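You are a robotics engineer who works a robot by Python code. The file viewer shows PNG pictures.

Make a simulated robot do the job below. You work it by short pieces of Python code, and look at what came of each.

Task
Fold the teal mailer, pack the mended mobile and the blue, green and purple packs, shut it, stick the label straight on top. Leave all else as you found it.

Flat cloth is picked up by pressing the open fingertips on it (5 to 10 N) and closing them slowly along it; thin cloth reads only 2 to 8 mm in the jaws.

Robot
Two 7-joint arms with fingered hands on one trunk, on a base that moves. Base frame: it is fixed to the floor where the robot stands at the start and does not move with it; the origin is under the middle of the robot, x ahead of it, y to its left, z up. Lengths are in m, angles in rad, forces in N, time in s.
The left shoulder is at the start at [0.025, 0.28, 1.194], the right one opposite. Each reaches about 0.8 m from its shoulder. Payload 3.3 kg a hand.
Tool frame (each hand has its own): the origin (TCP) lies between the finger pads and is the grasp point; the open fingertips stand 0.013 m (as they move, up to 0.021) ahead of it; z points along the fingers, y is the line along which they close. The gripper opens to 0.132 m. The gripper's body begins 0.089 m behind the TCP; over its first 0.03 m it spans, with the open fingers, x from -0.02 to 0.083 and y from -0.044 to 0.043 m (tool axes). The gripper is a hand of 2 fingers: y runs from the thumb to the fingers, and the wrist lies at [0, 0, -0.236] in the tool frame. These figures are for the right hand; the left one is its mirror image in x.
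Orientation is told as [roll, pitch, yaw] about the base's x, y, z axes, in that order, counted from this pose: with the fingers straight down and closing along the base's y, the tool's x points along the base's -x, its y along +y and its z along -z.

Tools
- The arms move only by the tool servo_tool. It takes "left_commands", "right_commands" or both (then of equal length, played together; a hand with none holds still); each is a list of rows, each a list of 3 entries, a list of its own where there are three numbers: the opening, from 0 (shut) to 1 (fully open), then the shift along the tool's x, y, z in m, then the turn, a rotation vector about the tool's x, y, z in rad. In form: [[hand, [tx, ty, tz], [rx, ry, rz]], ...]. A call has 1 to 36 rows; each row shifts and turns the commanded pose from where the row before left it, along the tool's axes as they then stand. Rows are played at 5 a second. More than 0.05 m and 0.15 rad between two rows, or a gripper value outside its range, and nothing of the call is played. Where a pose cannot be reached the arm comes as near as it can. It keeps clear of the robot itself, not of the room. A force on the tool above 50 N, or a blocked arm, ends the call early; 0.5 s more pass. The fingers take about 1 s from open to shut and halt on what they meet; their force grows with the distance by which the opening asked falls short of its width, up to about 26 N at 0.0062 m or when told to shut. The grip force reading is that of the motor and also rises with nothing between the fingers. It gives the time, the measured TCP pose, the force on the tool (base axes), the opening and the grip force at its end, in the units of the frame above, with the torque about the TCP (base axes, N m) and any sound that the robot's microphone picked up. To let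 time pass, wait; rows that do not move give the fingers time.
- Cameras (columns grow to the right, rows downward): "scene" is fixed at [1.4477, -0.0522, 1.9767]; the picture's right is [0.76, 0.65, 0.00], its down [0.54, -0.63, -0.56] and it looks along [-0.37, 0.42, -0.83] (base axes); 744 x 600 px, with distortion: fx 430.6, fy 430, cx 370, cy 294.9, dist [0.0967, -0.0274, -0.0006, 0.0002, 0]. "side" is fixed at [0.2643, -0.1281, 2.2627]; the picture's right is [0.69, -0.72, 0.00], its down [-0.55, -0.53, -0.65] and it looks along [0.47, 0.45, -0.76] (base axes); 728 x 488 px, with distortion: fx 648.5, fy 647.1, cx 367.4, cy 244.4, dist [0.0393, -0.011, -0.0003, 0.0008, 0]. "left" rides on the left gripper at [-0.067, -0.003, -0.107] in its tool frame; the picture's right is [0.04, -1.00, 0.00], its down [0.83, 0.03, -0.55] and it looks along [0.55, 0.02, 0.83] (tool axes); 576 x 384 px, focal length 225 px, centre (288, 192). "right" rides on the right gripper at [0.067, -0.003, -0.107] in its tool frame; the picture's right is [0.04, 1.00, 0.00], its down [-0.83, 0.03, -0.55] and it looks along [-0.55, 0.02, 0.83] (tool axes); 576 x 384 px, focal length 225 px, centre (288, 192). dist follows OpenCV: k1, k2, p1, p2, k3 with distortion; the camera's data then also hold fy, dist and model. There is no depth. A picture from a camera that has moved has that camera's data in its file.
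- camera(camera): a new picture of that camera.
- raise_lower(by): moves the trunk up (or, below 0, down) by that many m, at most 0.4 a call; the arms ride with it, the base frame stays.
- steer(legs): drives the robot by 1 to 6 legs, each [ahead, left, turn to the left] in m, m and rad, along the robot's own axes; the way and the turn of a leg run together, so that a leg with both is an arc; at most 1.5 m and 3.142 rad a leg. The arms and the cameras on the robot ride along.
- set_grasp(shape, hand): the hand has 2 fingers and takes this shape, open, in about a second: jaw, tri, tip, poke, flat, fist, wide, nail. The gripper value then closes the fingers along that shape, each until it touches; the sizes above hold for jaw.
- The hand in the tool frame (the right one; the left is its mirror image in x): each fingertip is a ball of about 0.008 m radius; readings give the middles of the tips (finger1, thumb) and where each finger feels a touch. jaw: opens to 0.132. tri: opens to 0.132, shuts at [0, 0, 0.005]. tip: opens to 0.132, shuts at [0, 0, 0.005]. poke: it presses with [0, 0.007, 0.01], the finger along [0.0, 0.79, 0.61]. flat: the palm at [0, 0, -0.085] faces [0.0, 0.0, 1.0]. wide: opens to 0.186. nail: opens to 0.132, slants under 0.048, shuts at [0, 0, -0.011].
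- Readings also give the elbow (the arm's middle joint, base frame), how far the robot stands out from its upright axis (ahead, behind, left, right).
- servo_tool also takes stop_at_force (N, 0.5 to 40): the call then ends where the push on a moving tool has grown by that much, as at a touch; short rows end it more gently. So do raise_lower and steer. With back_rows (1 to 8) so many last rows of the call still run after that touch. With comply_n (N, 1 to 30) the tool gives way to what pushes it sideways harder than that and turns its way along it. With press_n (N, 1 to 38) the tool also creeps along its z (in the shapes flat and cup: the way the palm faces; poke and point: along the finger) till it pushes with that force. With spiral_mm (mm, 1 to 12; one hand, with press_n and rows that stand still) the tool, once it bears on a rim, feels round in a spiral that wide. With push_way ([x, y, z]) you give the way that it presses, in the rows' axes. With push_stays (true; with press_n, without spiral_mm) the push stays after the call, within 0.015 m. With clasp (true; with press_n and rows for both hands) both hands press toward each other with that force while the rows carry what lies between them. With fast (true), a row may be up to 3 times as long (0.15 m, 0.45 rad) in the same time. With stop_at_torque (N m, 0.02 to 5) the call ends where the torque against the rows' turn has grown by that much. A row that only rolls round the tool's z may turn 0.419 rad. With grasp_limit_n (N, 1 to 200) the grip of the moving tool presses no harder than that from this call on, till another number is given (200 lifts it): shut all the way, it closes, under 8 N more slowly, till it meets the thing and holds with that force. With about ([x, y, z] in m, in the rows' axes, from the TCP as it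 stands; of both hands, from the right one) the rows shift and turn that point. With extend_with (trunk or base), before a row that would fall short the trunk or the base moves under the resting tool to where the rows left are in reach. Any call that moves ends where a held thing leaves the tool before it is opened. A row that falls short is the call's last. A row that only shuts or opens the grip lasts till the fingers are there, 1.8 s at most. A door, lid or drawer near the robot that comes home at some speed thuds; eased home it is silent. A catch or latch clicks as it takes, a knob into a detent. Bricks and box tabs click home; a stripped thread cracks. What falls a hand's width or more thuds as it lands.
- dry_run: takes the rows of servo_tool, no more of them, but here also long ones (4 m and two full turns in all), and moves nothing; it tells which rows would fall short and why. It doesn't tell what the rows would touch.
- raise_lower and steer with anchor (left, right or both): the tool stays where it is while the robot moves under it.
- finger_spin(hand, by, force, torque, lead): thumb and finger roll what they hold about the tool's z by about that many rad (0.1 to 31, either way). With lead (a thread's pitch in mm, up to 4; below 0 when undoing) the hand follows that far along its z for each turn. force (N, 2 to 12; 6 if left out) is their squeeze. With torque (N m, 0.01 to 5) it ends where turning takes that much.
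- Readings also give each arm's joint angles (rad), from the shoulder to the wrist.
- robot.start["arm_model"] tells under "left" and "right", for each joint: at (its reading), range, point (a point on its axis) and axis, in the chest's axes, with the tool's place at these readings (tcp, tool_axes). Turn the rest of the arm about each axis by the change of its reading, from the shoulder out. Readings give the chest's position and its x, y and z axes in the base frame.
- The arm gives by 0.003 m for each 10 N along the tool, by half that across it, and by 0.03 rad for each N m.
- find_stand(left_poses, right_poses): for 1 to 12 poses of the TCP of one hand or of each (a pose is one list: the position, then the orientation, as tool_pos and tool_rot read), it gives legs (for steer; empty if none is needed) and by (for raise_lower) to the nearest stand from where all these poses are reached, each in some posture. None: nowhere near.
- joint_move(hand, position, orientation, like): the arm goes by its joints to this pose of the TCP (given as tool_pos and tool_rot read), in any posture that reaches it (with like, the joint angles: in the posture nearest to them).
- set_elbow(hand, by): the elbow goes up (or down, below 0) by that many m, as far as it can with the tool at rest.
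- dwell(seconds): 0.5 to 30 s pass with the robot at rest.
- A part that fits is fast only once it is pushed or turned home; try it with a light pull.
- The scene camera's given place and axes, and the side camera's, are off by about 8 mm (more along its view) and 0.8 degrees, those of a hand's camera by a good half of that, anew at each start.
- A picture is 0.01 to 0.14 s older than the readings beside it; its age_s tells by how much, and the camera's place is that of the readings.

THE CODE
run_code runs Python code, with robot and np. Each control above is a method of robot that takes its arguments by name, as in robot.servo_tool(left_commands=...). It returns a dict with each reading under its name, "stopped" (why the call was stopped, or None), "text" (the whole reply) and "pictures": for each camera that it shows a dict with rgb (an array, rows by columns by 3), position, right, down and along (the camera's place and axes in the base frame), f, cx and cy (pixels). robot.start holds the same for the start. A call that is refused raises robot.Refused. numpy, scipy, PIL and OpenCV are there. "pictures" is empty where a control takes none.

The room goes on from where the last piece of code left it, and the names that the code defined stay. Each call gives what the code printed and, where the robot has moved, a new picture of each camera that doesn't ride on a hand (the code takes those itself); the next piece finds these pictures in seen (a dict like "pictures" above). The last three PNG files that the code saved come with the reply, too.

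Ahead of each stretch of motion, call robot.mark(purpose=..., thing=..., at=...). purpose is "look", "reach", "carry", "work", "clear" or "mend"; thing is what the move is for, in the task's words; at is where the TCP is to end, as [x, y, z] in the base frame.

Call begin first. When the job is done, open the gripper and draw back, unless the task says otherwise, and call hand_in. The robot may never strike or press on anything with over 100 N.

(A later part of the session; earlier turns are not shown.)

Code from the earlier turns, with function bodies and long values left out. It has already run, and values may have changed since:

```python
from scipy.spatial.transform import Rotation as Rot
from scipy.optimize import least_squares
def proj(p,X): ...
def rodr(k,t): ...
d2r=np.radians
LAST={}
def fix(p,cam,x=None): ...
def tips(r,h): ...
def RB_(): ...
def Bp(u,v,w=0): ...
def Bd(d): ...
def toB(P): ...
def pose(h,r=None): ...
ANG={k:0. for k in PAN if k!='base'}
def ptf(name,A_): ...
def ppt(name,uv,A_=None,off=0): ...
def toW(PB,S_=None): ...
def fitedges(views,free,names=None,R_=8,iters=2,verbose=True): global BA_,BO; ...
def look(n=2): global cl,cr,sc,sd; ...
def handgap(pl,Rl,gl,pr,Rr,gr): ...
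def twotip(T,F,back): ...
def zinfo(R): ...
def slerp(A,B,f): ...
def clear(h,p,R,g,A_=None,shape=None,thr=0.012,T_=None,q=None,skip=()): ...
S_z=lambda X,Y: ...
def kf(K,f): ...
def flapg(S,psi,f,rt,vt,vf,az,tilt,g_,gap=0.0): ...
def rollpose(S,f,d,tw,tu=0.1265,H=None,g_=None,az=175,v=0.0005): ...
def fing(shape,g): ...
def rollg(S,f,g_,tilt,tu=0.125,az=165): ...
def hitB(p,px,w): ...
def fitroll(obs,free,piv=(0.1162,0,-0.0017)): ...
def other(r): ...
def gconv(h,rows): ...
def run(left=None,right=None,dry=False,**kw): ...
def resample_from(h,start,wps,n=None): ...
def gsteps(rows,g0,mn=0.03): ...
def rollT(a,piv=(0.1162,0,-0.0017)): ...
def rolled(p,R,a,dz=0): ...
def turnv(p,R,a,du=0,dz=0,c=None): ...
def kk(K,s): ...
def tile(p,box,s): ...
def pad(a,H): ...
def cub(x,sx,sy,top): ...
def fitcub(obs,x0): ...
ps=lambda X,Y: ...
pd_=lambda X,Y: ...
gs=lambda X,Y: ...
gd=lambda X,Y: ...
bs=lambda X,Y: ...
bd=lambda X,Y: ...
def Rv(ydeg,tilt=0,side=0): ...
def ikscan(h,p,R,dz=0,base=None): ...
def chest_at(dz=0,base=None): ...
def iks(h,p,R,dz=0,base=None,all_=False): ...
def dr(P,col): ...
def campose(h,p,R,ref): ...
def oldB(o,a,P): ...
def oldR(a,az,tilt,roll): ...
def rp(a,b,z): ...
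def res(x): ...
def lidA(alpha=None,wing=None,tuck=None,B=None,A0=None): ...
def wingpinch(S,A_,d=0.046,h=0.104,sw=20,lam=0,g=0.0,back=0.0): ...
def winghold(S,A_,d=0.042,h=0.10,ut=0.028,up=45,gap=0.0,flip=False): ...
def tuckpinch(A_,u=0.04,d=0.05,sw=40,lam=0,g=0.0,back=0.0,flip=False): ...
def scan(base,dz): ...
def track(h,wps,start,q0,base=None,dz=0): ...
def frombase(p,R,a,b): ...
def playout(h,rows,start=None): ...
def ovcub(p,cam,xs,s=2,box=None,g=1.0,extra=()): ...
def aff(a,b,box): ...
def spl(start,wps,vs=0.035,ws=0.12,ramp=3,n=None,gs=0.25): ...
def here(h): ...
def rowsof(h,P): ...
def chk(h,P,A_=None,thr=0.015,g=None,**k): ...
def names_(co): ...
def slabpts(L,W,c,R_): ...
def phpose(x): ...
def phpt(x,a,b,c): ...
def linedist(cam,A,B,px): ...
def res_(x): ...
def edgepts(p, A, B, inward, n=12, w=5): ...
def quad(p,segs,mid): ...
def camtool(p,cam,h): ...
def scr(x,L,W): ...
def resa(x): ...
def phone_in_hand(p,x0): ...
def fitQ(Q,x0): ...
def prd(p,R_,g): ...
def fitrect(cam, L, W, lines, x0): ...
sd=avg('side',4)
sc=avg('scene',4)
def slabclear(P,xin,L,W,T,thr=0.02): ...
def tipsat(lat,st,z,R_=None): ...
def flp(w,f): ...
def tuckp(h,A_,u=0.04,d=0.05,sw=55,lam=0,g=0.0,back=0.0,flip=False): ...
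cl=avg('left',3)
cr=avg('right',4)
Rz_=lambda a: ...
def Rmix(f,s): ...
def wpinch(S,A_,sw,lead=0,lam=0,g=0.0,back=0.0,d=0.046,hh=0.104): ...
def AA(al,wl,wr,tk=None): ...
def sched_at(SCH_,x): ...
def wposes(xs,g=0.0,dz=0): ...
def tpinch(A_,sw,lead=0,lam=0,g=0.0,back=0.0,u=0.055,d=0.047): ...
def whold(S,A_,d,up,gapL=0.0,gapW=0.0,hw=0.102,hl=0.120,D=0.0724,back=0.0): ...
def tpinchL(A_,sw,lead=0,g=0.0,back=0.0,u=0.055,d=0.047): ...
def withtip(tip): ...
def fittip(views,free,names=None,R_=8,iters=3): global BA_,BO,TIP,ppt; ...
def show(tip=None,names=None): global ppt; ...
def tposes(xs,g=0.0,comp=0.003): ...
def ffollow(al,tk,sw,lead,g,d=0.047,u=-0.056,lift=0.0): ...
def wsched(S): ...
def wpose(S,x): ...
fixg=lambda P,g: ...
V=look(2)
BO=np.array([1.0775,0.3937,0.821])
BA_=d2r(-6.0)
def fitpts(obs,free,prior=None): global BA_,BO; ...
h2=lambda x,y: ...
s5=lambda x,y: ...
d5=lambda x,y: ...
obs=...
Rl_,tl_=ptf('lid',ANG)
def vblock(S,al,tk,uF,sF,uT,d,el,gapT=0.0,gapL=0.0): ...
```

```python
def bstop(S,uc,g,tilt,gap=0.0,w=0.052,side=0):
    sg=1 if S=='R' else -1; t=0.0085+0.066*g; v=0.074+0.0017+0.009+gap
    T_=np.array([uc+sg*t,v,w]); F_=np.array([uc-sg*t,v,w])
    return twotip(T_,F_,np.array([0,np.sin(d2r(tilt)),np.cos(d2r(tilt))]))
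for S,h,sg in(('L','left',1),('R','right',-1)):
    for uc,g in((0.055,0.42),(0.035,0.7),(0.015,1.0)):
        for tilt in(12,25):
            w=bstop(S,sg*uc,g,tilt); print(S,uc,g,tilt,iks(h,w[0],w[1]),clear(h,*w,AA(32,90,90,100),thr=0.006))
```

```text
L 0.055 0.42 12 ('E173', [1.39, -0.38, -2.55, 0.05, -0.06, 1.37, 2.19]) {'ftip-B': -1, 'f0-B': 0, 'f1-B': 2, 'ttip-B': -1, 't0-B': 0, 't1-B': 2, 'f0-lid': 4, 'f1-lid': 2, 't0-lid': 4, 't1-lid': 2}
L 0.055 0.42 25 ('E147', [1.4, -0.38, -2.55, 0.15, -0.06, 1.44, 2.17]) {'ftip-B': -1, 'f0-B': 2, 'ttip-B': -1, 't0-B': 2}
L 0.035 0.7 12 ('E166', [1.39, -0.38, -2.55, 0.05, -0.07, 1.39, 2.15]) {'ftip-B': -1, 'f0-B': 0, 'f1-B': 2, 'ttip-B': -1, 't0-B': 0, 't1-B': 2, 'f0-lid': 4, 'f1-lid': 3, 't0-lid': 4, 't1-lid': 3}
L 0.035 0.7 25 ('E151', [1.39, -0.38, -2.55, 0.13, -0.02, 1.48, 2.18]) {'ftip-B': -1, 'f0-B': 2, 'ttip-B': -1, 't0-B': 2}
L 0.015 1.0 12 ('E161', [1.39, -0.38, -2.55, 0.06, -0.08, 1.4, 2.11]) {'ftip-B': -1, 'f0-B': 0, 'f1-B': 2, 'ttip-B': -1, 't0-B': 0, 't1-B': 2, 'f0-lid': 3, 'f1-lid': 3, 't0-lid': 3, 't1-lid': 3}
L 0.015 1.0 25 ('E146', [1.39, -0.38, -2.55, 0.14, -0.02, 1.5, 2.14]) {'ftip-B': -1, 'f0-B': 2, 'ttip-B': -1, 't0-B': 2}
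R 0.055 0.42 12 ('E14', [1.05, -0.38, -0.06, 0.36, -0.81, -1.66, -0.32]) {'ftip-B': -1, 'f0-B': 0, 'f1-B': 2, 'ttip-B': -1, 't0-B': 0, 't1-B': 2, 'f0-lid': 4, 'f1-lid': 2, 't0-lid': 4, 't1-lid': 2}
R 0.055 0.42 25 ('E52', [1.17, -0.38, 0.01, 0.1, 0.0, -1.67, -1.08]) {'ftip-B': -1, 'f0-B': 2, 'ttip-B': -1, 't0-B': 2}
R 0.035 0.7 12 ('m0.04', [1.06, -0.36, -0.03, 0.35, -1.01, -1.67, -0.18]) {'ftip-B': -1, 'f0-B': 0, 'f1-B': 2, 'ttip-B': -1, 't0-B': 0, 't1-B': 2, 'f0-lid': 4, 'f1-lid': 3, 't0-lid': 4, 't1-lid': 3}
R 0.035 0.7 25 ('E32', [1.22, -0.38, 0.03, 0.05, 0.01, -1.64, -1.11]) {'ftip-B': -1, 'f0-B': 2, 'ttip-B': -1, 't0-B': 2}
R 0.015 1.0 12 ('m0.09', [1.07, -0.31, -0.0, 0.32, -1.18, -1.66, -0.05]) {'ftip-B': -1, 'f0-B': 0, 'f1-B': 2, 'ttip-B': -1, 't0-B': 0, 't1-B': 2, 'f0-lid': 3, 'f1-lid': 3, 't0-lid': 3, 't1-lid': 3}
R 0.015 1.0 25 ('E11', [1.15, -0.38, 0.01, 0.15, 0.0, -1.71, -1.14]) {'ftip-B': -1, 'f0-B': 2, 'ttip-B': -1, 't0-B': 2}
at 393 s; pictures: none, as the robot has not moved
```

```python
def bstop1(S,u,el,bk,roll,g=0.0,w=0.052,gap=0.0):
    """finger tip on the back wall; hand from its own side at elevation el, leaning back by bk; roll 0: y up in the vertical plane"""
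    sg=1 if S=='R' else -1
    b=np.array([sg*np.cos(d2r(el))*np.cos(d2r(bk)),np.sin(d2r(bk)),np.sin(d2r(el))*np.cos(d2r(bk))]); z=-b
    y=np.array([0,0,1.])-z[2]*z; y/=np.linalg.norm(y); R_=np.c_[np.cross(y,z),y,z]@rodr(np.array([0,0,1.]),d2r(roll))
    t=0.0085+0.066*g; tip=np.array([u,0.074+0.0017+0.009+gap,w])
    cand=[tip-R_@np.array([0,s*t,0.005]) for s in(1,-1)]; p=max(cand,key=lambda c:c[1])
    return Bp(*p),RB_()@R_,g
for S,h,sg in(('L','left',1),('R','right',-1)):
    for u in(0.0,0.03,0.06):
        for el in(20,40):
            w=bstop1(S,sg*u,el,14,0); print(S,u,el,iks(h,w[0],w[1]),clear(h,*w,AA(32,90,90,100),thr=0.006))
```

```text
L 0.0 20 ('E17', [0.86, -0.38, 1.1, 0.47, 0.0, -1.61, -2.15]) {'ftip-B': -1, 'f0-B': 0, 'f1-B': 1, 'ttip-B': 1, 't0-B': 3, 't1-B': 5, 'cam-B': -7, 'f0-lid': 4, 'f1-lid': 1, 'cam-lid': -3, 'cam-eBL': -4, 'cam-wL': -3, 'cam-oL': -7, 'cam-sL': -8, 'cam-iL': -3}
L 0.0 40 ('m0.27', [1.24, -0.13, -2.17, 0.51, -0.26, 1.0, 0.96]) {'ftip-B': -1, 'f0-B': 0, 'f1-B': 0, 'ttip-B': 3, 't0-B': 5, 'f0-lid': 2, 'f1-lid': 0, 'cam-lid': 6}
L 0.03 20 ('E22', [1.07, -0.06, -2.0, 0.52, 0.0, 1.04, 1.01]) {'ftip-B': -1, 'f0-B': 0, 'f1-B': 1, 'ttip-B': 1, 't0-B': 3, 't1-B': 5, 'cam-B': -7, 'f0-lid': 4, 'f1-lid': 1, 'cam-lid': -17, 'cam-wL': -6, 'cam-sL': 0, 'cam-iL': 0}
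L 0.03 40 ('m0.11', [1.15, -0.29, -2.34, 0.21, 0.01, 1.13, 1.23]) {'ftip-B': -1, 'f0-B': 0, 'f1-B': 0, 'ttip-B': 3, 't0-B': 5, 'f0-lid': 2, 'f1-lid': 0, 'cam-lid': 5}
L 0.06 20 ('E30', [1.06, -0.13, -1.99, 0.46, 0.0, 1.03, 1.04]) {'ftip-B': -1, 'f0-B': 0, 'f1-B': 1, 'ttip-B': 1, 't0-B': 3, 't1-B': 5, 'cam-B': -7, 'f0-lid': 4, 'f1-lid': 1, 'cam-lid': -17}
L 0.06 40 ('E10', [1.1, -0.38, -2.36, 0.08, -0.01, 1.14, 1.25]) {'ftip-B': -1, 'f0-B': 0, 'f1-B': 0, 'ttip-B': 3, 't0-B': 5, 'f0-lid': 2, 'f1-lid': 0, 'cam-lid': 5}
R 0.0 20 ('m0.50', [1.06, 0.26, -1.91, 0.54, -0.28, 1.28, 0.66]) {'ftip-B': -1, 'f0-B': 0, 'f1-B': 1, 'ttip-B': 1, 't0-B': 3, 't1-B': 5, 'cam-B': -7, 'f0-lid': 4, 'f1-lid': 1, 'cam-lid': -3, 'cam-eBR': -4, 'cam-wR': -3, 'cam-oR': -7, 'cam-sR': -8, 'cam-iR': -3}
R 0.0 40 ('m0.59', [1.22, 0.32, -1.73, 0.83, -0.87, 0.79, 0.35]) {'ftip-B': -1, 'f0-B': 0, 'f1-B': 0, 'ttip-B': 3, 't0-B': 5, 'f0-lid': 2, 'f1-lid': 0, 'cam-lid': 6}
R 0.03 20 ('m0.49', [1.06, 0.21, -1.9, 0.53, -0.25, 1.24, 0.7]) {'ftip-B': -1, 'f0-B': 0, 'f1-B': 1, 'ttip-B': 1, 't0-B': 3, 't1-B': 5, 'cam-B': -7, 'f0-lid': 4, 'f1-lid': 1, 'cam-lid': -17, 'cam-wR': -6, 'cam-sR': 0, 'cam-iR': 0}
R 0.03 40 ('m0.61', [1.21, 0.25, -1.71, 0.8, -0.86, 0.76, 0.39]) {'ftip-B': -1, 'f0-B': 0, 'f1-B': 0, 'ttip-B': 3, 't0-B': 5, 'f0-lid': 2, 'f1-lid': 0, 'cam-lid': 5}
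R 0.06 20 ('m0.46', [1.05, 0.14, -1.92, 0.49, -0.18, 1.21, 0.78]) {'ftip-B': -1, 'f0-B': 0, 'f1-B': 1, 'ttip-B': 1, 't0-B': 3, 't1-B': 5, 'cam-B': -7, 'f0-lid': 4, 'f1-lid': 1, 'cam-lid': -17}
R 0.06 40 ('m0.57', [1.21, 0.17, -1.73, 0.75, -0.82, 0.75, 0.44]) {'ftip-B': -1, 'f0-B': 0, 'f1-B': 0, 'ttip-B': 3, 't0-B': 5, 'f0-lid': 2, 'f1-lid': 0, 'cam-lid': 5}
at 393 s; pictures: none, as the robot has not moved
```

```python
alc=180-ANG['B']-ANG['lid']; Ac=AA(alc,90,90,58); Rl_,tl_=ptf('lid',Ac)
LL=lambda u,s,dp: tl_+Rl_@np.array([u,0.145+s,dp])
pL,RL=pose('left'); Fc=toB(tips(LAST,'left'))[0]; Fl=(Fc-tl_)@Rl_-[0,0.145,0]; print(Fl)
def fpose(Fb,Tb,back,g):
    _,R_,_=twotip(Tb,Fb,back); return Bp(*Fb)-R_@np.array([0,0.008+0.066*g,0.005]),R_,g
n_=-Rl_[:,2]; WL=[]; Rp=RL; Fb=Fc.copy()
for Tl,bk,g in[((-0.123,0.098,0.023),(-0.70,0,0.71),0.42),((-0.122,0.144,0.002),(-0.70,0.05,0.70),0.46),((-0.108,0.174,0.008),(-0.80,0.1,0.58),0.55),((-0.078,0.181,0.0325),(-0.87,0.1,0.48),0.59)]:
    for it in range(3):
        Rn=fpose(Fb if it==0 else Fn,LL(*Tl),bk,g)[1]; om=RB_().T@Rot.from_matrix(Rn@Rp.T).as_rotvec(); Fn=Fb+np.cross(om,0.008*n_)
    Fb=Fn; Rp=Rn; WL.append(fpose(Fb,LL(*Tl),bk,g)); w=WL[-1]
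    print(((Fb-tl_)@Rl_-[0,0.145,0]).round(4),round(np.linalg.norm(Fb-LL(*Tl)),4),round(0.017+0.132*g,4),zinfo(w[1]),clear('left',*w,Ac,thr=0.008))
FbL=Fb
def bstop2(gap=0.0,u=-0.072,w=0.058,g=0.42):
    F_=np.array([u,0.074+0.0017+0.009+gap,w]); y=np.array([-0.82,-0.06,0.57]); y/=np.linalg.norm(y)
    return fpose(F_,F_-y*0.0724,(0.56,0.30,0.77),g)
wb=bstop2(0.002); print(toB(wb[0]).round(3),zinfo(wb[1]),iks('right',wb[0],wb[1]),clear('right',*wb,Ac,thr=0.012))
pR,RR=pose('right')
WR=[(pR+Bd([0.016,0.006,0.014]),RR,0.42),(Bp(0.085,0.075,0.125),slerp(RR,wb[1],0.5),0.42),(Bp(0.005,0.108,0.070),slerp(RR,wb[1],0.95),0.42),(wb[0]+Bd([0.004,0.012,0.004]),wb[1],0.42),wb]
PR=spl(here('right'),WR,vs=0.025,ws=0.1); print(len(PR)); chk('right',PR,Ac,thr=0.008)
PL=spl(here('left'),WL,vs=0.02,ws=0.11,n=len(PR)); print(len(PL))
for p,R_,g in PL:
    f=toB(p+R_@np.array([0,0.008+0.066*g,0.005])); print(((f-tl_)@Rl_-[0,0.145,0]).round(4),round(g,2),{k:v for k,v in clear('left',p,R_,g,Ac,thr=0.006).items() if 'f' not in k[0]})
track('left',WL,pose('left'),LAST['left_joint angles']); track('right',WR,pose('right'),LAST['right_joint angles'])
print(handgap(*WL[-1],*wb))
```

```text
[-0.0597  0.1086 -0.0099]
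[-0.057   0.1082 -0.0099] 0.0745 0.0724 az -6 tilt 26 {'ftip-lid': -1, 'f0-lid': 5, 'ttip-wL': 7}
[-0.0557  0.1028 -0.0099] 0.079 0.0777 az -74 tilt 36 {'ftip-lid': -1, 'f0-lid': 6, 'ttip-lid': 8, 'ttip-wL': 8}
[-0.0594  0.0995 -0.0099] 0.0908 0.0896 az -46 tilt 61 {'ftip-lid': -1, 'f0-lid': 5}
[-0.0622  0.1007 -0.0099] 0.0922 0.0949 az -15 tilt 62 {'ftip-lid': -1, 'f0-lid': 3, 'ttip-tuck': 5, 't0-tuck': 7}
[-0.04   0.09   0.042] az -150 tilt 37 ('m0.41', [1.39, 0.01, -2.14, 0.72, -0.68, 0.87, 0.93]) {'ftip-B': 1, 'f0-B': 3, 'f1-B': 6, 'ttip-B': 6, 't0-B': 8, 't1-B': 11, 'ftip-lid': 7, 'f0-lid': 5, 'f1-lid': 7, 'ttip-table': 10}
13
0 [ 0.093 -0.007  0.126] {'ftip-lid': 5, 'ttip-wR': -1, 't0-wR': 5}
2 [0.098 0.022 0.133] {'ttip-wR': 7}
3 [0.093 0.046 0.13 ] {'ttip-lid': 4, 'ttip-wR': 3}
4 [0.087 0.07  0.127] {'ttip-lid': 8, 'ttip-wR': 8}
12 [-0.04   0.09   0.042] {'ftip-B': 1, 'f0-B': 3, 'f1-B': 6, 'ttip-B': 6, 'ftip-lid': 7, 'f0-lid': 5, 'f1-lid': 7}
24
[-0.0591  0.1087 -0.0104] 0.42 {'ttip-wL': -5, 't0-wL': 1}
[-0.0587  0.1085 -0.0107] 0.42 {'ttip-wL': -2, 't0-wL': 4}
[-0.0582  0.1083 -0.0108] 0.42 {'ttip-wL': 3}
[-0.0575  0.1082 -0.0103] 0.42 {}
[-0.0567  0.1074 -0.011 ] 0.42 {}
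[-0.0563  0.1064 -0.0123] 0.42 {}
[-0.0559  0.1057 -0.0133] 0.43 {}
[-0.0556  0.1051 -0.0139] 0.43 {}
[-0.0553  0.1046 -0.0139] 0.44 {}
[-0.0552  0.1042 -0.0134] 0.44 {}
[-0.0553  0.1036 -0.0122] 0.45 {}
[-0.0556  0.1029 -0.0104] 0.46 {}
[-0.0559  0.1024 -0.0108] 0.47 {}
[-0.0562  0.1019 -0.0117] 0.48 {}
[-0.0566  0.1013 -0.0122] 0.5 {}
[-0.0572  0.1007 -0.0122] 0.51 {}
[-0.0579  0.1002 -0.0118] 0.53 {}
[-0.0588  0.0997 -0.0108] 0.54 {}
[-0.06    0.0994 -0.0107] 0.55 {}
[-0.061   0.0993 -0.0118] 0.56 {}
[-0.0615  0.0995 -0.0119] 0.57 {}
[-0.0618  0.0999 -0.0113] 0.58 {}
[-0.0621  0.1004 -0.0104] 0.59 {'ttip-tuck': 5}
[-0.0622  0.1007 -0.0099] 0.59 {'ttip-tuck': 5}
maxerr 0.0 minmargin 0.14 end [1.1, 0.63, -1.47, 1.78, -0.7, 0.38, 2.55] maxstep 0.2
maxerr 0.0 minmargin 0.36 end [1.39, 0.0, -2.13, 0.71, -0.7, 0.86, 0.91] maxstep 0.17
('ftip', 'cam', 83)
at 393 s; pictures: none, as the robot has not moved
```

```python
def tipspl(start,wps,**k):
    """like spl, but the path is that of the finger tip; openings go in steps"""
    off=lambda g:np.array([0,0.008+0.066*g,0.005])
    tp=lambda w:(w[0]+w[1]@off(w[2]),w[1],w[2])
    P=spl(tp(start),[tp(w) for w in wps],**k); gs_=[x[0] for x in gsteps([[w[2],0,0] for w in P],start[2])]
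    return [(w[0]-w[1]@off(g),w[1],g) for w,g in zip(P,gs_)]
WL=[]; Rp=RL; Fb=Fc.copy()
for Tl,bk,g in[((-0.119,0.105,0.037),(-0.74,0,0.67),0.46),((-0.120,0.140,0.037),(-0.80,-0.05,0.6),0.53),((-0.117,0.168,0.033),(-0.85,-0.05,0.52),0.62),((-0.103,0.184,0.031),(-0.87,0,0.48),0.65),((-0.082,0.185,0.0325),(-0.87,0.05,0.48),0.62)]:
    if g==0.65: g=0.62
    for it in range(3):
        Rn=fpose(Fb if it==0 else Fn,LL(*Tl),bk,g)[1]; om=RB_().T@Rot.from_matrix(Rn@Rp.T).as_rotvec(); Fn=Fb+np.cross(om,0.008*n_)
    Fb=Fn; Rp=Rn; WL.append(fpose(Fb,LL(*Tl),bk,g)); w=WL[-1]
    print(((Fb-tl_)@Rl_-[0,0.145,0]).round(4),round(np.linalg.norm(Fb-LL(*Tl)),4),round(0.017+0.132*g,4),zinfo(w[1]),clear('left',*w,Ac,thr=0.008))
FbL=Fb
WR=[(pR+Bd([0.020,0.006,0.014]),RR,0.42),(Bp(0.098,0.080,0.127),slerp(RR,wb[1],0.5),0.42),(Bp(0.015,0.112,0.074),slerp(RR,wb[1],0.95),0.42),(wb[0]+Bd([0.004,0.012,0.004]),wb[1],0.42),wb]
PL=tipspl(here('left'),WL,vs=0.02,ws=0.13); print(len(PL))
PR=spl(here('right'),WR,vs=0.025,ws=0.1,n=len(PL)); print(len(PR)); chk('right',PR,Ac,thr=0.008)
for p,R_,g in PL:
    f=toB(p+R_@np.array([0,0.008+0.066*g,0.005])); print(((f-tl_)@Rl_-[0,0.145,0]).round(4),round(g,2),{k:v for k,v in clear('left',p,R_,g,Ac,thr=0.006).items() if 'f' not in k[0]})
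track('left',WL,pose('left'),LAST['left_joint angles']); track('right',WR,pose('right'),LAST['right_joint angles'])
r=run(left=rowsof('left',PL),right=rowsof('right',PR),dry=True)
```

```text
[-0.0585  0.107  -0.0099] 0.0766 0.0777 az -9 tilt 34 {'ftip-lid': 0, 'f0-lid': 5, 'ttip-wL': 6}
[-0.0587  0.1035 -0.0099] 0.0854 0.087 az -33 tilt 37 {'ftip-lid': 0, 'f0-lid': 6}
[-0.0601  0.1003 -0.0099] 0.0983 0.0988 az -38 tilt 54 {'ftip-lid': -1, 'f0-lid': 5}
[-0.0616  0.0989 -0.0099] 0.1031 0.0988 az -29 tilt 63 {'ftip-lid': -1, 'f0-lid': 4, 'ttip-tuck': 5}
[-0.0626  0.0989 -0.0099] 0.0979 0.0988 az -17 tilt 63 {'ftip-lid': -1, 'f0-lid': 3, 'ttip-tuck': 7}
16
16
0 [ 0.092 -0.008  0.125] {'ftip-lid': 4, 'ttip-wR': -1, 't0-wR': 5}
14 [-0.039  0.097  0.043] {'ftip-B': 8}
15 [-0.04   0.09   0.042] {'ftip-B': 1, 'f0-B': 3, 'f1-B': 6, 'ttip-B': 6, 'ftip-lid': 7, 'f0-lid': 5, 'f1-lid': 7}
[-0.0592  0.1086 -0.0101] 0.42 {'ttip-wL': -5, 't0-wL': 0}
[-0.0588  0.1081 -0.01  ] 0.42 {'ttip-wL': -3, 't0-wL': 3}
[-0.0585  0.1073 -0.01  ] 0.45 {'ttip-wL': 4}
[-0.0585  0.1065 -0.0099] 0.45 {'ttip-wL': 5}
[-0.0585  0.1056 -0.0099] 0.49 {}
[-0.0586  0.1048 -0.0099] 0.49 {}
[-0.0587  0.1039 -0.0099] 0.52 {}
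[-0.0588  0.103  -0.01  ] 0.52 {}
[-0.0592  0.102  -0.01  ] 0.58 {}
[-0.0596  0.1011 -0.0099] 0.62 {}
[-0.0601  0.1003 -0.0099] 0.62 {}
[-0.0607  0.0995 -0.0099] 0.62 {'ttip-tuck': 3}
[-0.0615  0.0989 -0.0099] 0.62 {'ttip-tuck': 4}
[-0.0621  0.0989 -0.01  ] 0.62 {'ttip-tuck': 6}
[-0.0624  0.0989 -0.01  ] 0.62 {}
[-0.0626  0.0989 -0.0099] 0.62 {}
maxerr 0.0 minmargin 0.46 end [1.12, 0.61, -1.49, 1.73, -0.71, 0.45, 2.55] maxstep 0.11
maxerr 0.0 minmargin 0.36 end [1.39, 0.0, -2.13, 0.71, -0.7, 0.86, 0.91] maxstep 0.16
DRY 16 every row is in reach
left fingertips at the last pose, as now bent (base frame): [[1.013, 0.393, 0.963], [0.99, 0.327, 0.977]]
right fingertips at the last pose, as now bent (base frame): [[1.015, 0.488, 0.88], [1.074, 0.486, 0.839]]
at 393 s; pictures: scene, side
```

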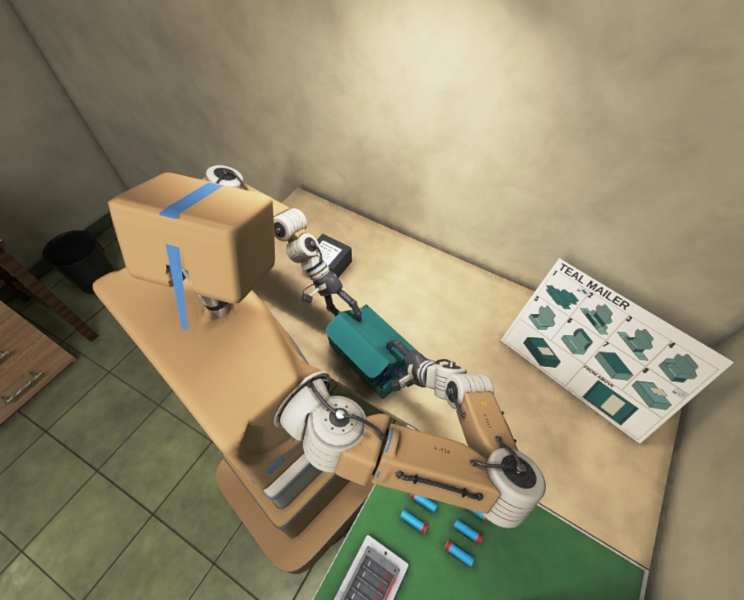

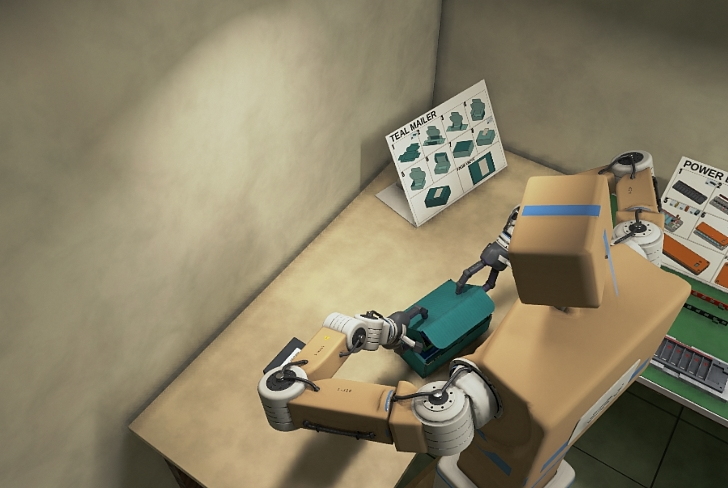

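```python
WL=[]; Rp=RL; Fb=Fc.copy()
for Tl,bk,g in[((-0.121,0.105,0.036),(-0.74,0,0.67),0.47),((-0.123,0.140,0.033),(-0.80,-0.05,0.6),0.55),((-0.120,0.168,0.027),(-0.85,-0.05,0.52),0.62),((-0.104,0.184,0.024),(-0.87,0,0.48),0.62),((-0.082,0.186,0.031),(-0.87,0.05,0.48),0.62)]:
    for it in range(3):
        Rn=fpose(Fb if it==0 else Fn,LL(*Tl),bk,g)[1]; om=RB_().T@Rot.from_matrix(Rn@Rp.T).as_rotvec(); Fn=Fb+np.cross(om,0.008*n_)
    Fb=Fn; Rp=Rn; WL.append(fpose(Fb,LL(*Tl),bk,g))
FbL=Fb
wb=bstop2(0.006)
WR=[(pR+Bd([0.020,0.006,0.014]),RR,0.42),(Bp(0.098,0.080,0.127),slerp(RR,wb[1],0.5),0.42),(Bp(0.015,0.115,0.074),slerp(RR,wb[1],0.95),0.42),(wb[0]+Bd([0.004,0.010,0.004]),wb[1],0.42),wb]
PL=tipspl(here('left'),WL,vs=0.02,ws=0.13)
PR=spl(here('right'),WR,vs=0.025,ws=0.1,n=len(PL)); print(len(PL),len(PR))
print([{k:v for k,v in clear('left',p,R_,g,Ac,thr=0.007).items() if 'f' not in k[0]} for p,R_,g in PL])
track('left',WL,pose('left'),LAST['left_joint angles'])
robot.mark(purpose='reach',thing="teal mailer's tuck flap",at=PL[-1][0].tolist())
r=run(left=rowsof('left',PL),right=rowsof('right',PR))
print(r.get('left_touch'),r.get('right_touch'),other(r))
V=look(2); show()
```

```text
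17 17
[{'ttip-wL': -5, 't0-wL': 1}, {'ttip-wL': -3, 't0-wL': 3}, {'ttip-wL': 5}, {'ttip-wL': 7}, {}, {}, {}, {}, {}, {}, {}, {}, {}, {}, {}, {}, {}]
maxerr 0.0 minmargin 0.45 end [1.11, 0.6, -1.48, 1.72, -0.72, 0.46, 2.55] maxstep 0.14
t 396.6 stopped: None {'left_touch': [[0.0055, 0.0495, 0.0123], None], "left joints allow a turn about the tool's z of": [5.934, -0.698], "right joints allow a turn about the tool's z of": [2.443, -4.363]}
  left tcpB [-0.0777 -0.0413  0.1525] zB [ 0.85 -0.28 -0.44] F_B [0.6 0.9 1. ] gap 0.0818 gf 0.1 tipsB [[-0.0633, 0.0042, 0.1402], [-0.0838, -0.0902, 0.1609]] q [0.97, 0.57, -1.24, 1.71, -0.93, 0.39, 2.48]
  right tcpB [-0.0428  0.0929  0.041 ] zB [-0.53 -0.3  -0.79] F_B [ 0.2  0.4 -0.1] gap 0.0558 gf 0.0 tipsB [[-0.074, 0.0893, 0.0572], [-0.0162, 0.0937, 0.0177]] q [1.38, -0.0, -2.07, 0.68, -0.8, 0.84, 0.82]
[[0.0055, 0.0495, 0.0123], None] None []
at 397 s; pictures: scene, side, hl.png, hr.png, c.png
```

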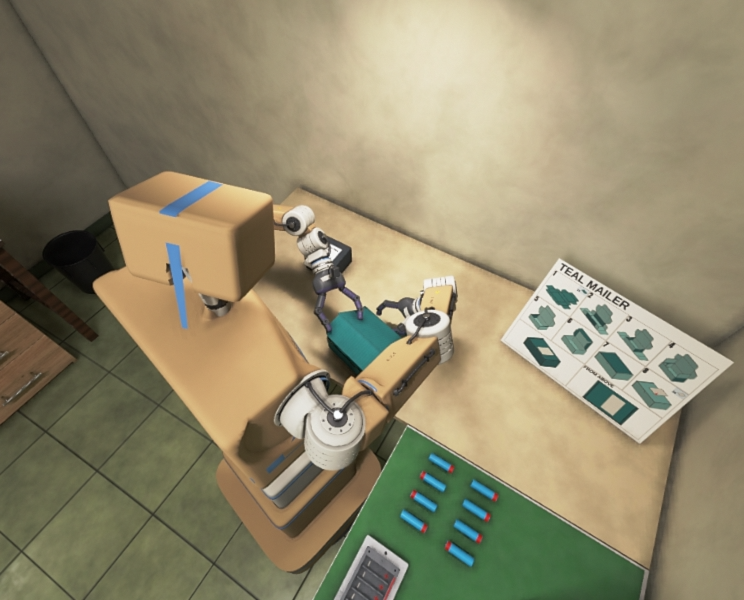

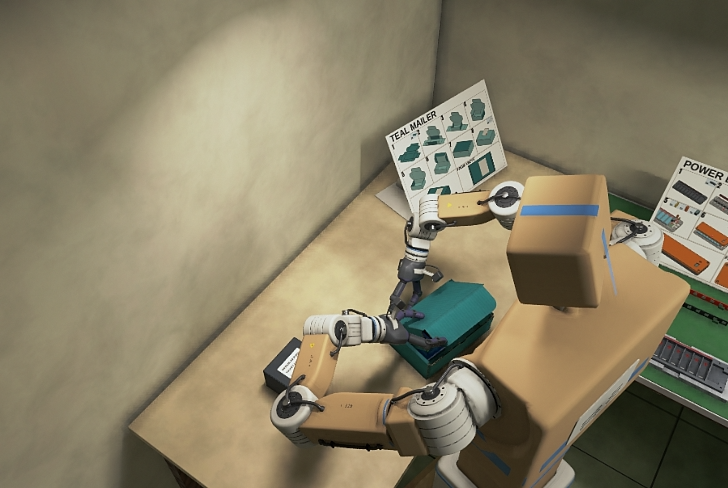

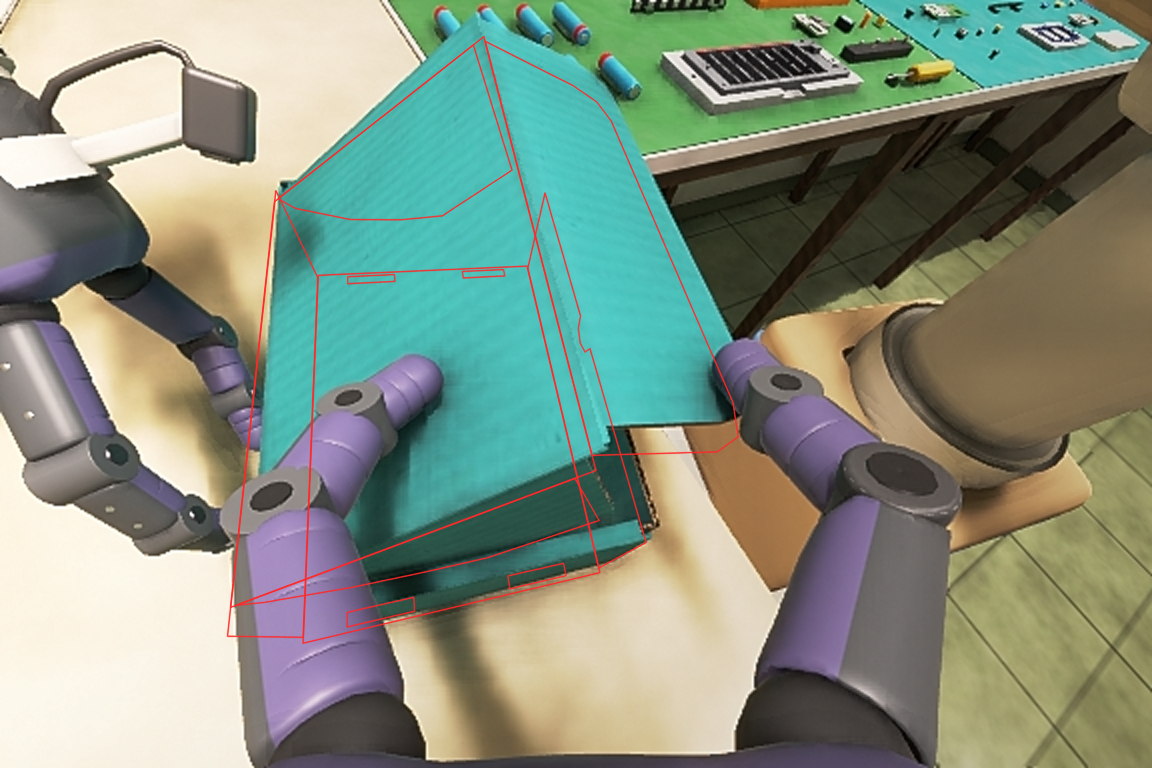

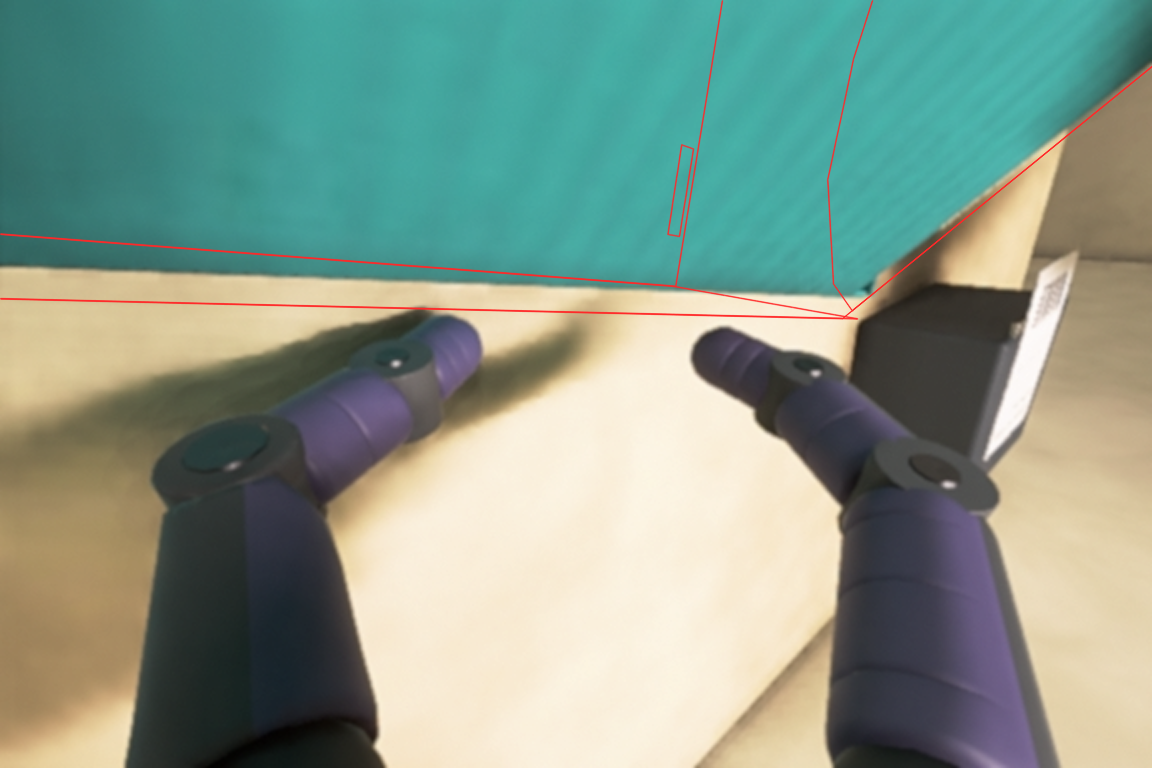

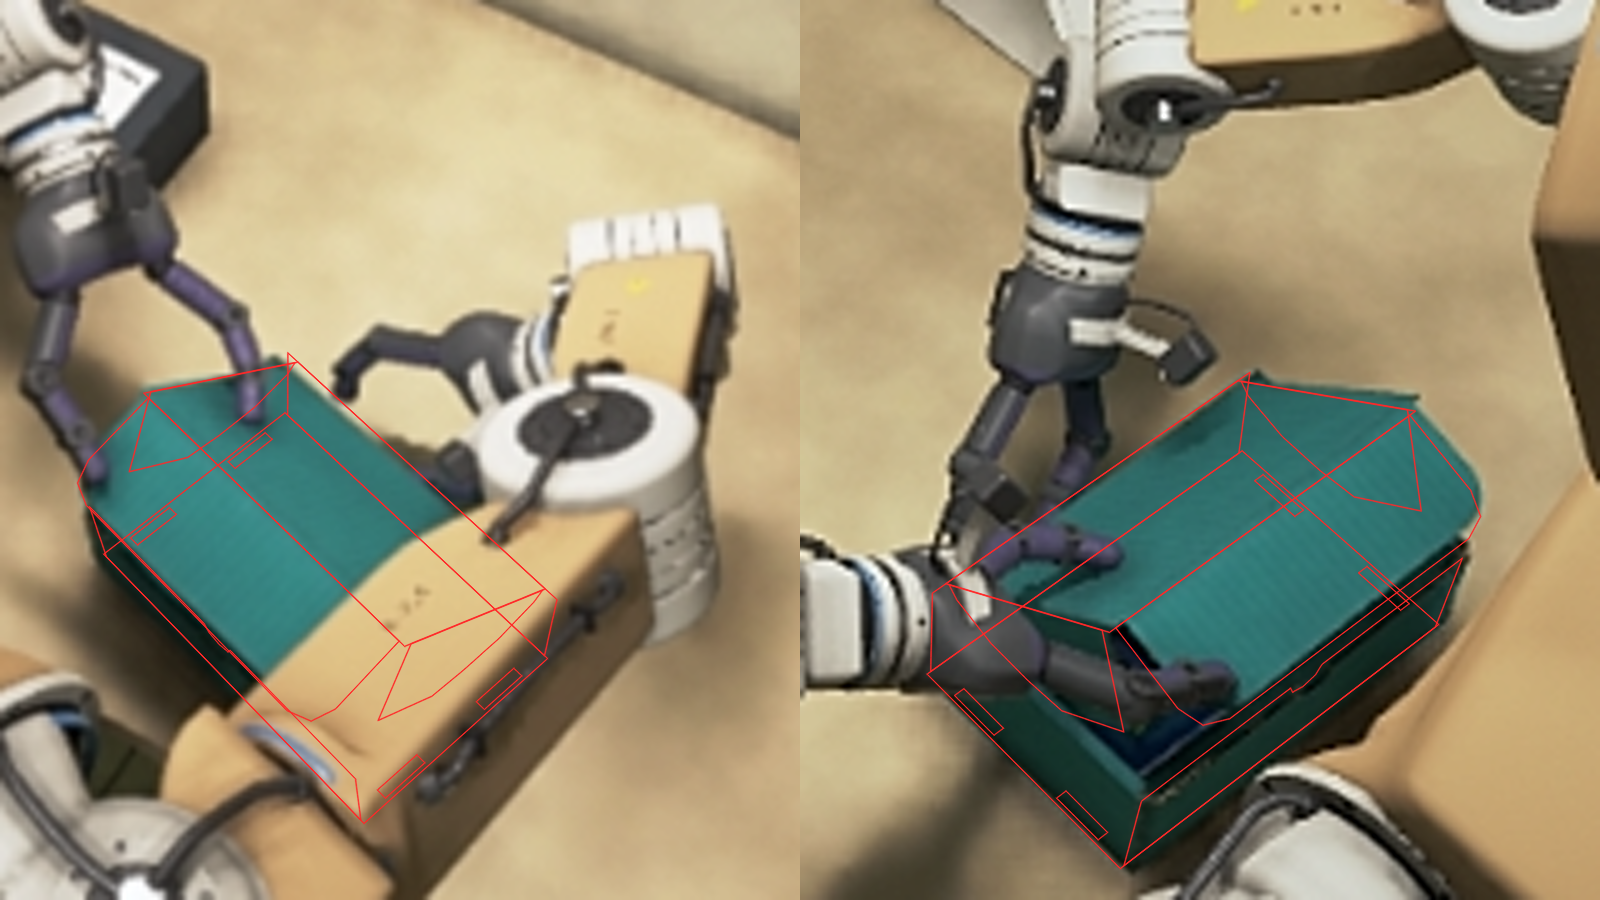

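```python
obs=[(cl,'left','lid',(-0.103,0.289),-0.001,h2(612,447),.5),(cl,'left','F',(-0.112,-0.1435),-0.001,h2(655,527),.5),(cl,'left','base',(-0.1162,-0.0745),-0.001,h2(604,566),.3),(cl,'left','lid',(0.103,0.289),-0.0015,h2(478,16),.5),(cl,'left','B',(0.112,0.145),-0.001,h2(281,184),.5),
(cl,'left','tuck',(-0.099,0.336),-0.001,h2(722,421),.3),(cl,'left','tuck',(0.099,0.336),-0.0015,h2(574,57),.3),
(cr,'right','B',(-0.112,0.145),-0.0017,h2(868,295),.5),
(sd,'side','lid',(0.103,0.289),-0.001,d5(1417,398),1),(sd,'side','B',(0.112,0.145),-0.001,d5(1258,372),1),(sd,'side','lid',(-0.103,0.289),-0.001,d5(1118,623),1),(sd,'side','base',(-0.1162,-0.0745),-0.001,d5(1133,872),1),(sc,'scene','B',(-0.112,0.145),-0.001,s5(272,355),1),(sc,'scene','lid',(-0.103,0.289),-0.001,s5(143,388),1)]
fitpts(obs,['x','y','yaw','B','lid','tuck'])
Rl_,tl_=ptf('lid',ANG); Rt_,tt_=ptf('tuck',ANG)
for h in('left','right'):
    print(h,toB(tips(LAST,h)).round(4).tolist(),((toB(tips(LAST,h))-tl_)@Rl_-[0,0.145,0]).round(4).tolist(),((toB(tips(LAST,h))-tt_)@Rt_-[0,0.289,0]).round(4).tolist())
show()
```

```text
[[-0.6, -0.3], [-0.0, 0.6], [0.5, -0.1], [-0.2, -0.6], [-0.2, 1.3], [2.1, 0.7], [-0.1, 0.7], [-1.3, -0.4], [0.3, -0.2], [-0.9, 0.4], [0.3, 0.2], [-0.4, 0.4], [1.4, 1.1], [-0.2, 1.0]]
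[1.0802 0.3916 0.821 ] -5.3 {'B': np.float64(91.9), 'lid': np.float64(47.3), 'tuck': np.float64(59.3)} alpha 40.7
left [[-0.0656, 0.0081, 0.1402], [-0.0883, -0.0858, 0.1609]] [[-0.0656, 0.0933, -0.011], [-0.0883, 0.178, 0.0346]] [[-0.0656, -0.0354, 0.038], [-0.0883, 0.0471, -0.0115]]
right [[-0.0742, 0.0934, 0.0572], [-0.0164, 0.0964, 0.0177]] [[-0.0742, -0.0255, -0.0038], [-0.0164, -0.0536, 0.0241]] [[-0.0742, -0.0899, 0.1438], [-0.0164, -0.0802, 0.1821]]
at 397 s; pictures: hl.png, hr.png, c.png
```

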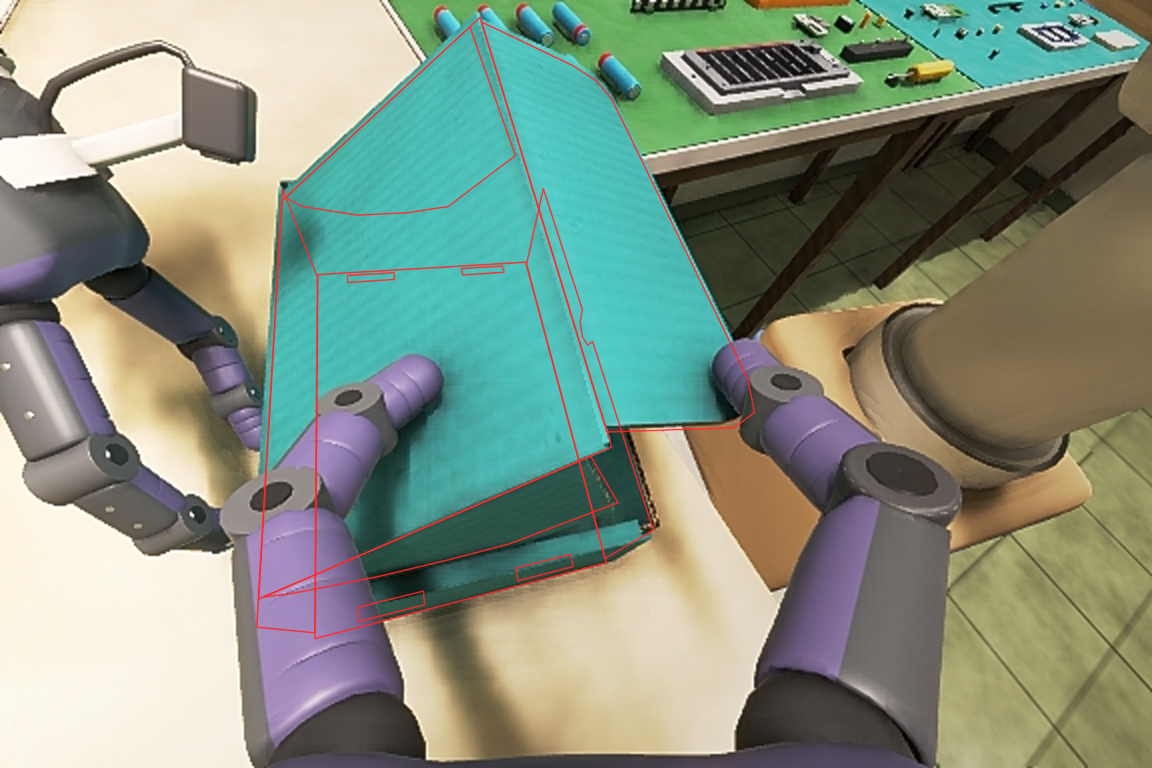

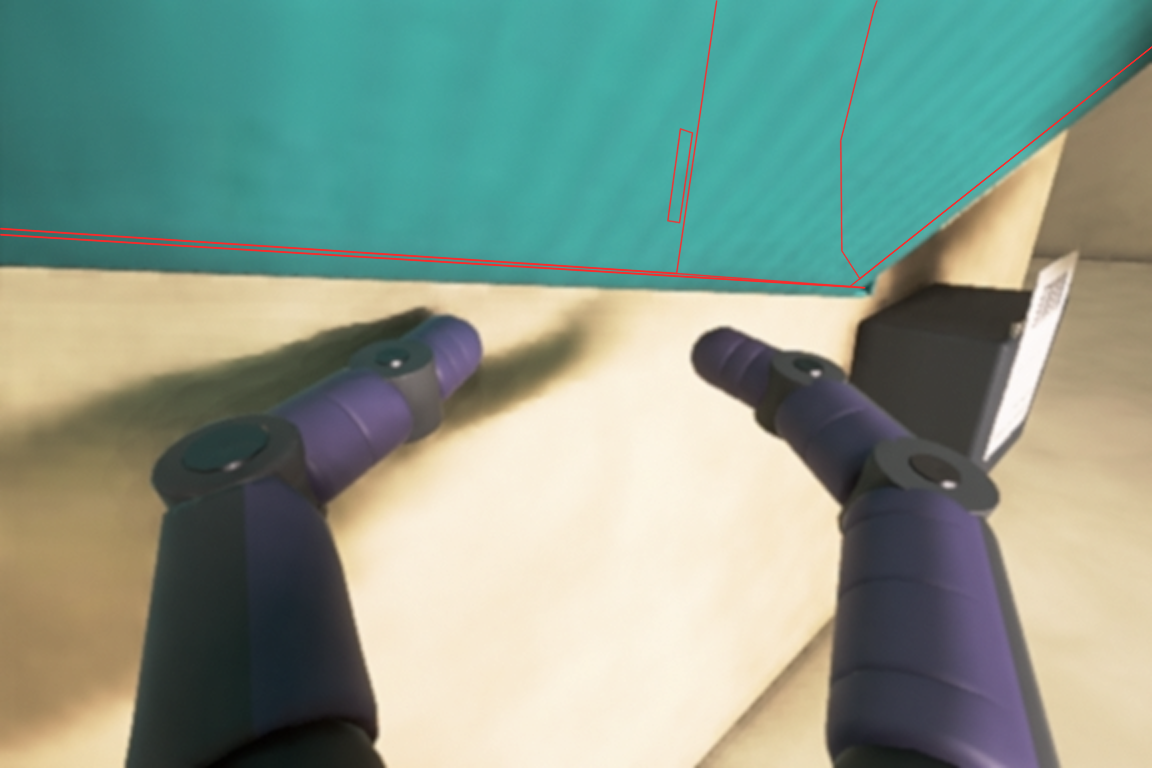

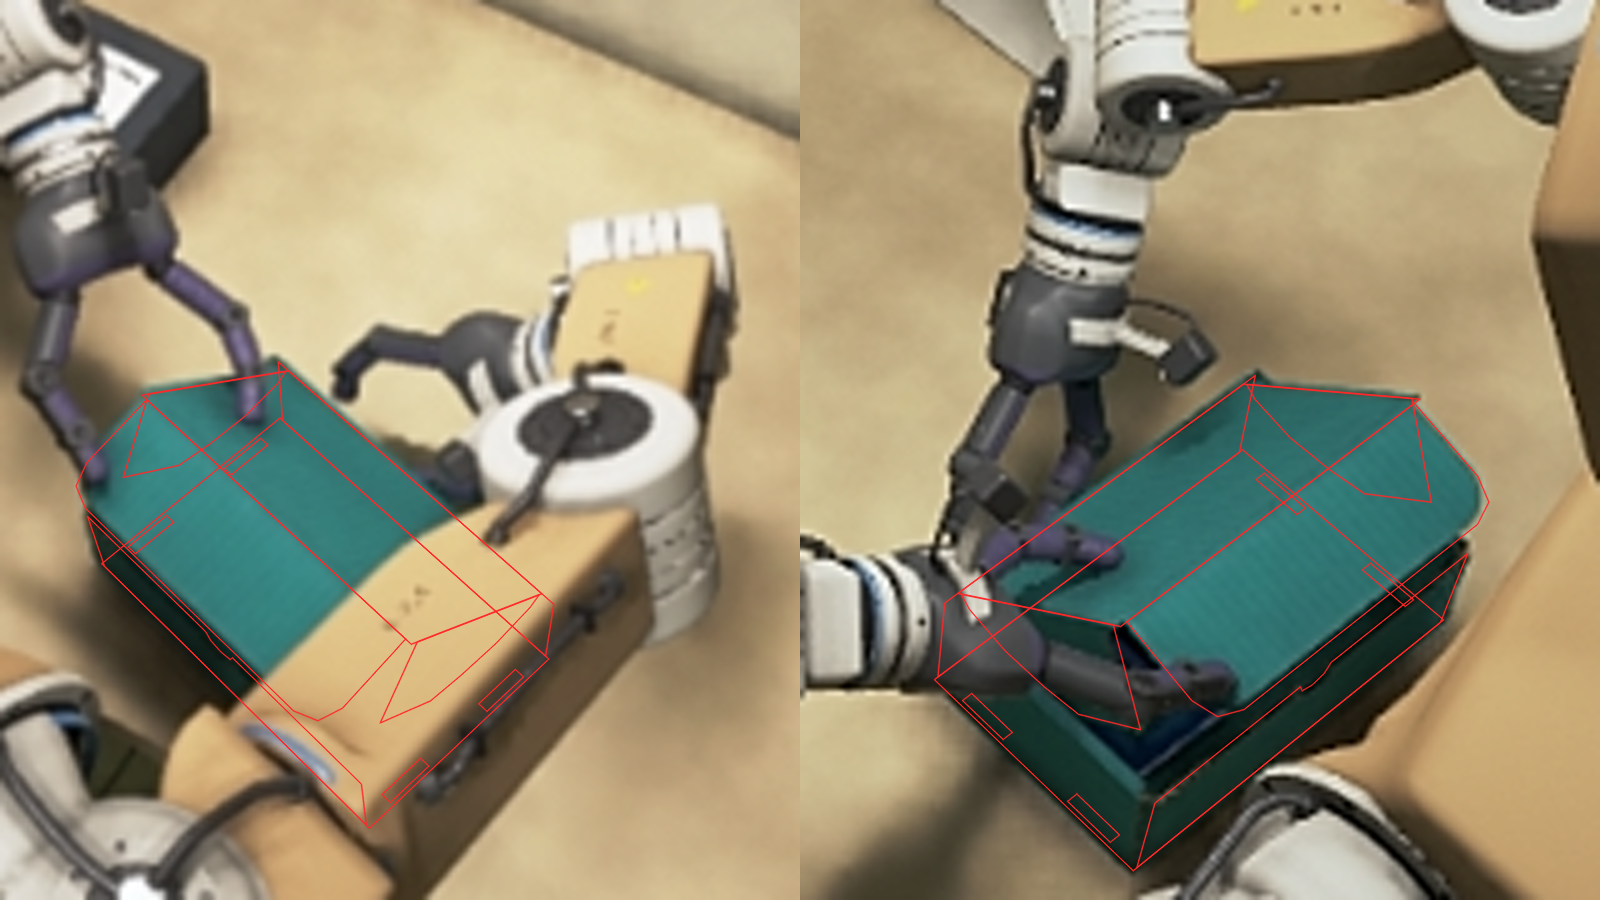

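```python
ANG1=dict(ANG); ANG1['B']=91.0
WL=[vblock('L',39,60,0.065,0.094,0.080,0.046,29),vblock('L',35.5,84,0.065,0.094,0.078,0.043,30),vblock('L',32,109,0.065,0.094,0.078,0.040,30)]
for w,(al,tk) in zip(WL,[(39,60),(35.5,84),(32,109)]): print(toB(w[0]).round(3),zinfo(w[1]),round(w[2],2),clear('left',*w,AA(al,90,90,tk),thr=0.006))
PL=tipspl(here('left'),WL,vs=0.008,ws=0.07,gs=0.04,ramp=2); print(len(PL),[round(w[2],2) for w in PL])
track('left',WL,pose('left'),LAST['left_joint angles'])
pR,RR=pose('right'); PR=spl(here('right'),[(pR+Bd([-0.002,-0.009,0]),RR,0.42)],vs=0.004,ramp=2)
print(len(PR),handgap(*WL[-1],*PR[-1]))
robot.mark(purpose='work',thing="teal mailer's tuck flap",at=PL[-1][0].tolist())
r=run(left=rowsof('left',PL),right=rowsof('right',PR))
print(r.get('left_touch'),r.get('right_touch'),other(r))
V=look(2); ANG.update(AA(33,90,90,104)); show()
```

```text
[-0.077 -0.039  0.148] az -14 tilt 62 0.58 {'ftip-lid': -1, 'f0-lid': 3, 'ttip-tuck': -1, 't0-tuck': 2, 't1-tuck': 6}
[-0.076 -0.039  0.134] az -6 tilt 59 0.5 {'ftip-lid': -1, 'f0-lid': 3, 'ttip-tuck': -1, 't0-tuck': 1, 't1-tuck': 5}
[-0.076 -0.035  0.123] az -1 tilt 57 0.4 {'ftip-lid': -1, 'f0-lid': 4, 'ttip-tuck': -1, 't0-tuck': 1, 't1-tuck': 4}
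9 [0.62, 0.58, 0.58, 0.53, 0.53, 0.48, 0.45, 0.4, 0.4]
maxerr 0.0 minmargin 0.50 end [0.89, 0.68, -1.35, 1.97, -0.65, -0.02, 2.14] maxstep 0.07
4 ('ftip', 'cam', 81)
t 398.9 stopped: None {'left_touch': [None, [0.0046, -0.0357, 0.0072]], 'right_touch': [[0.0052, 0.0364, 0.013], None], "left joints allow a turn about the tool's z of": [5.411, -0.873], "right joints allow a turn about the tool's z of": [2.443, -4.363]}
  left tcpB [-0.0752 -0.0374  0.1231] zB [ 0.85 -0.02 -0.53] F_B [-0.  -4.1  2.1] gap 0.0568 gf 0.1 tipsB [[-0.0646, -0.0047, 0.1297], [-0.0773, -0.0756, 0.1094]] q [0.83, 0.66, -1.26, 1.98, -0.72, -0.04, 2.13]
  right tcpB [-0.0439  0.0888  0.041 ] zB [-0.53 -0.29 -0.8 ] F_B [ 0.1  3.6 -0.3] gap 0.0541 gf 0.1 tipsB [[-0.0762, 0.0863, 0.0561], [-0.0168, 0.0886, 0.017]] q [1.37, 0.03, -2.02, 0.74, -0.82, 0.78, 0.82]
[None, [0.0046, -0.0357, 0.0072]] [[0.0052, 0.0364, 0.013], None] []
at 399 s; pictures: scene, side, hl.png, hr.png, c.png
```

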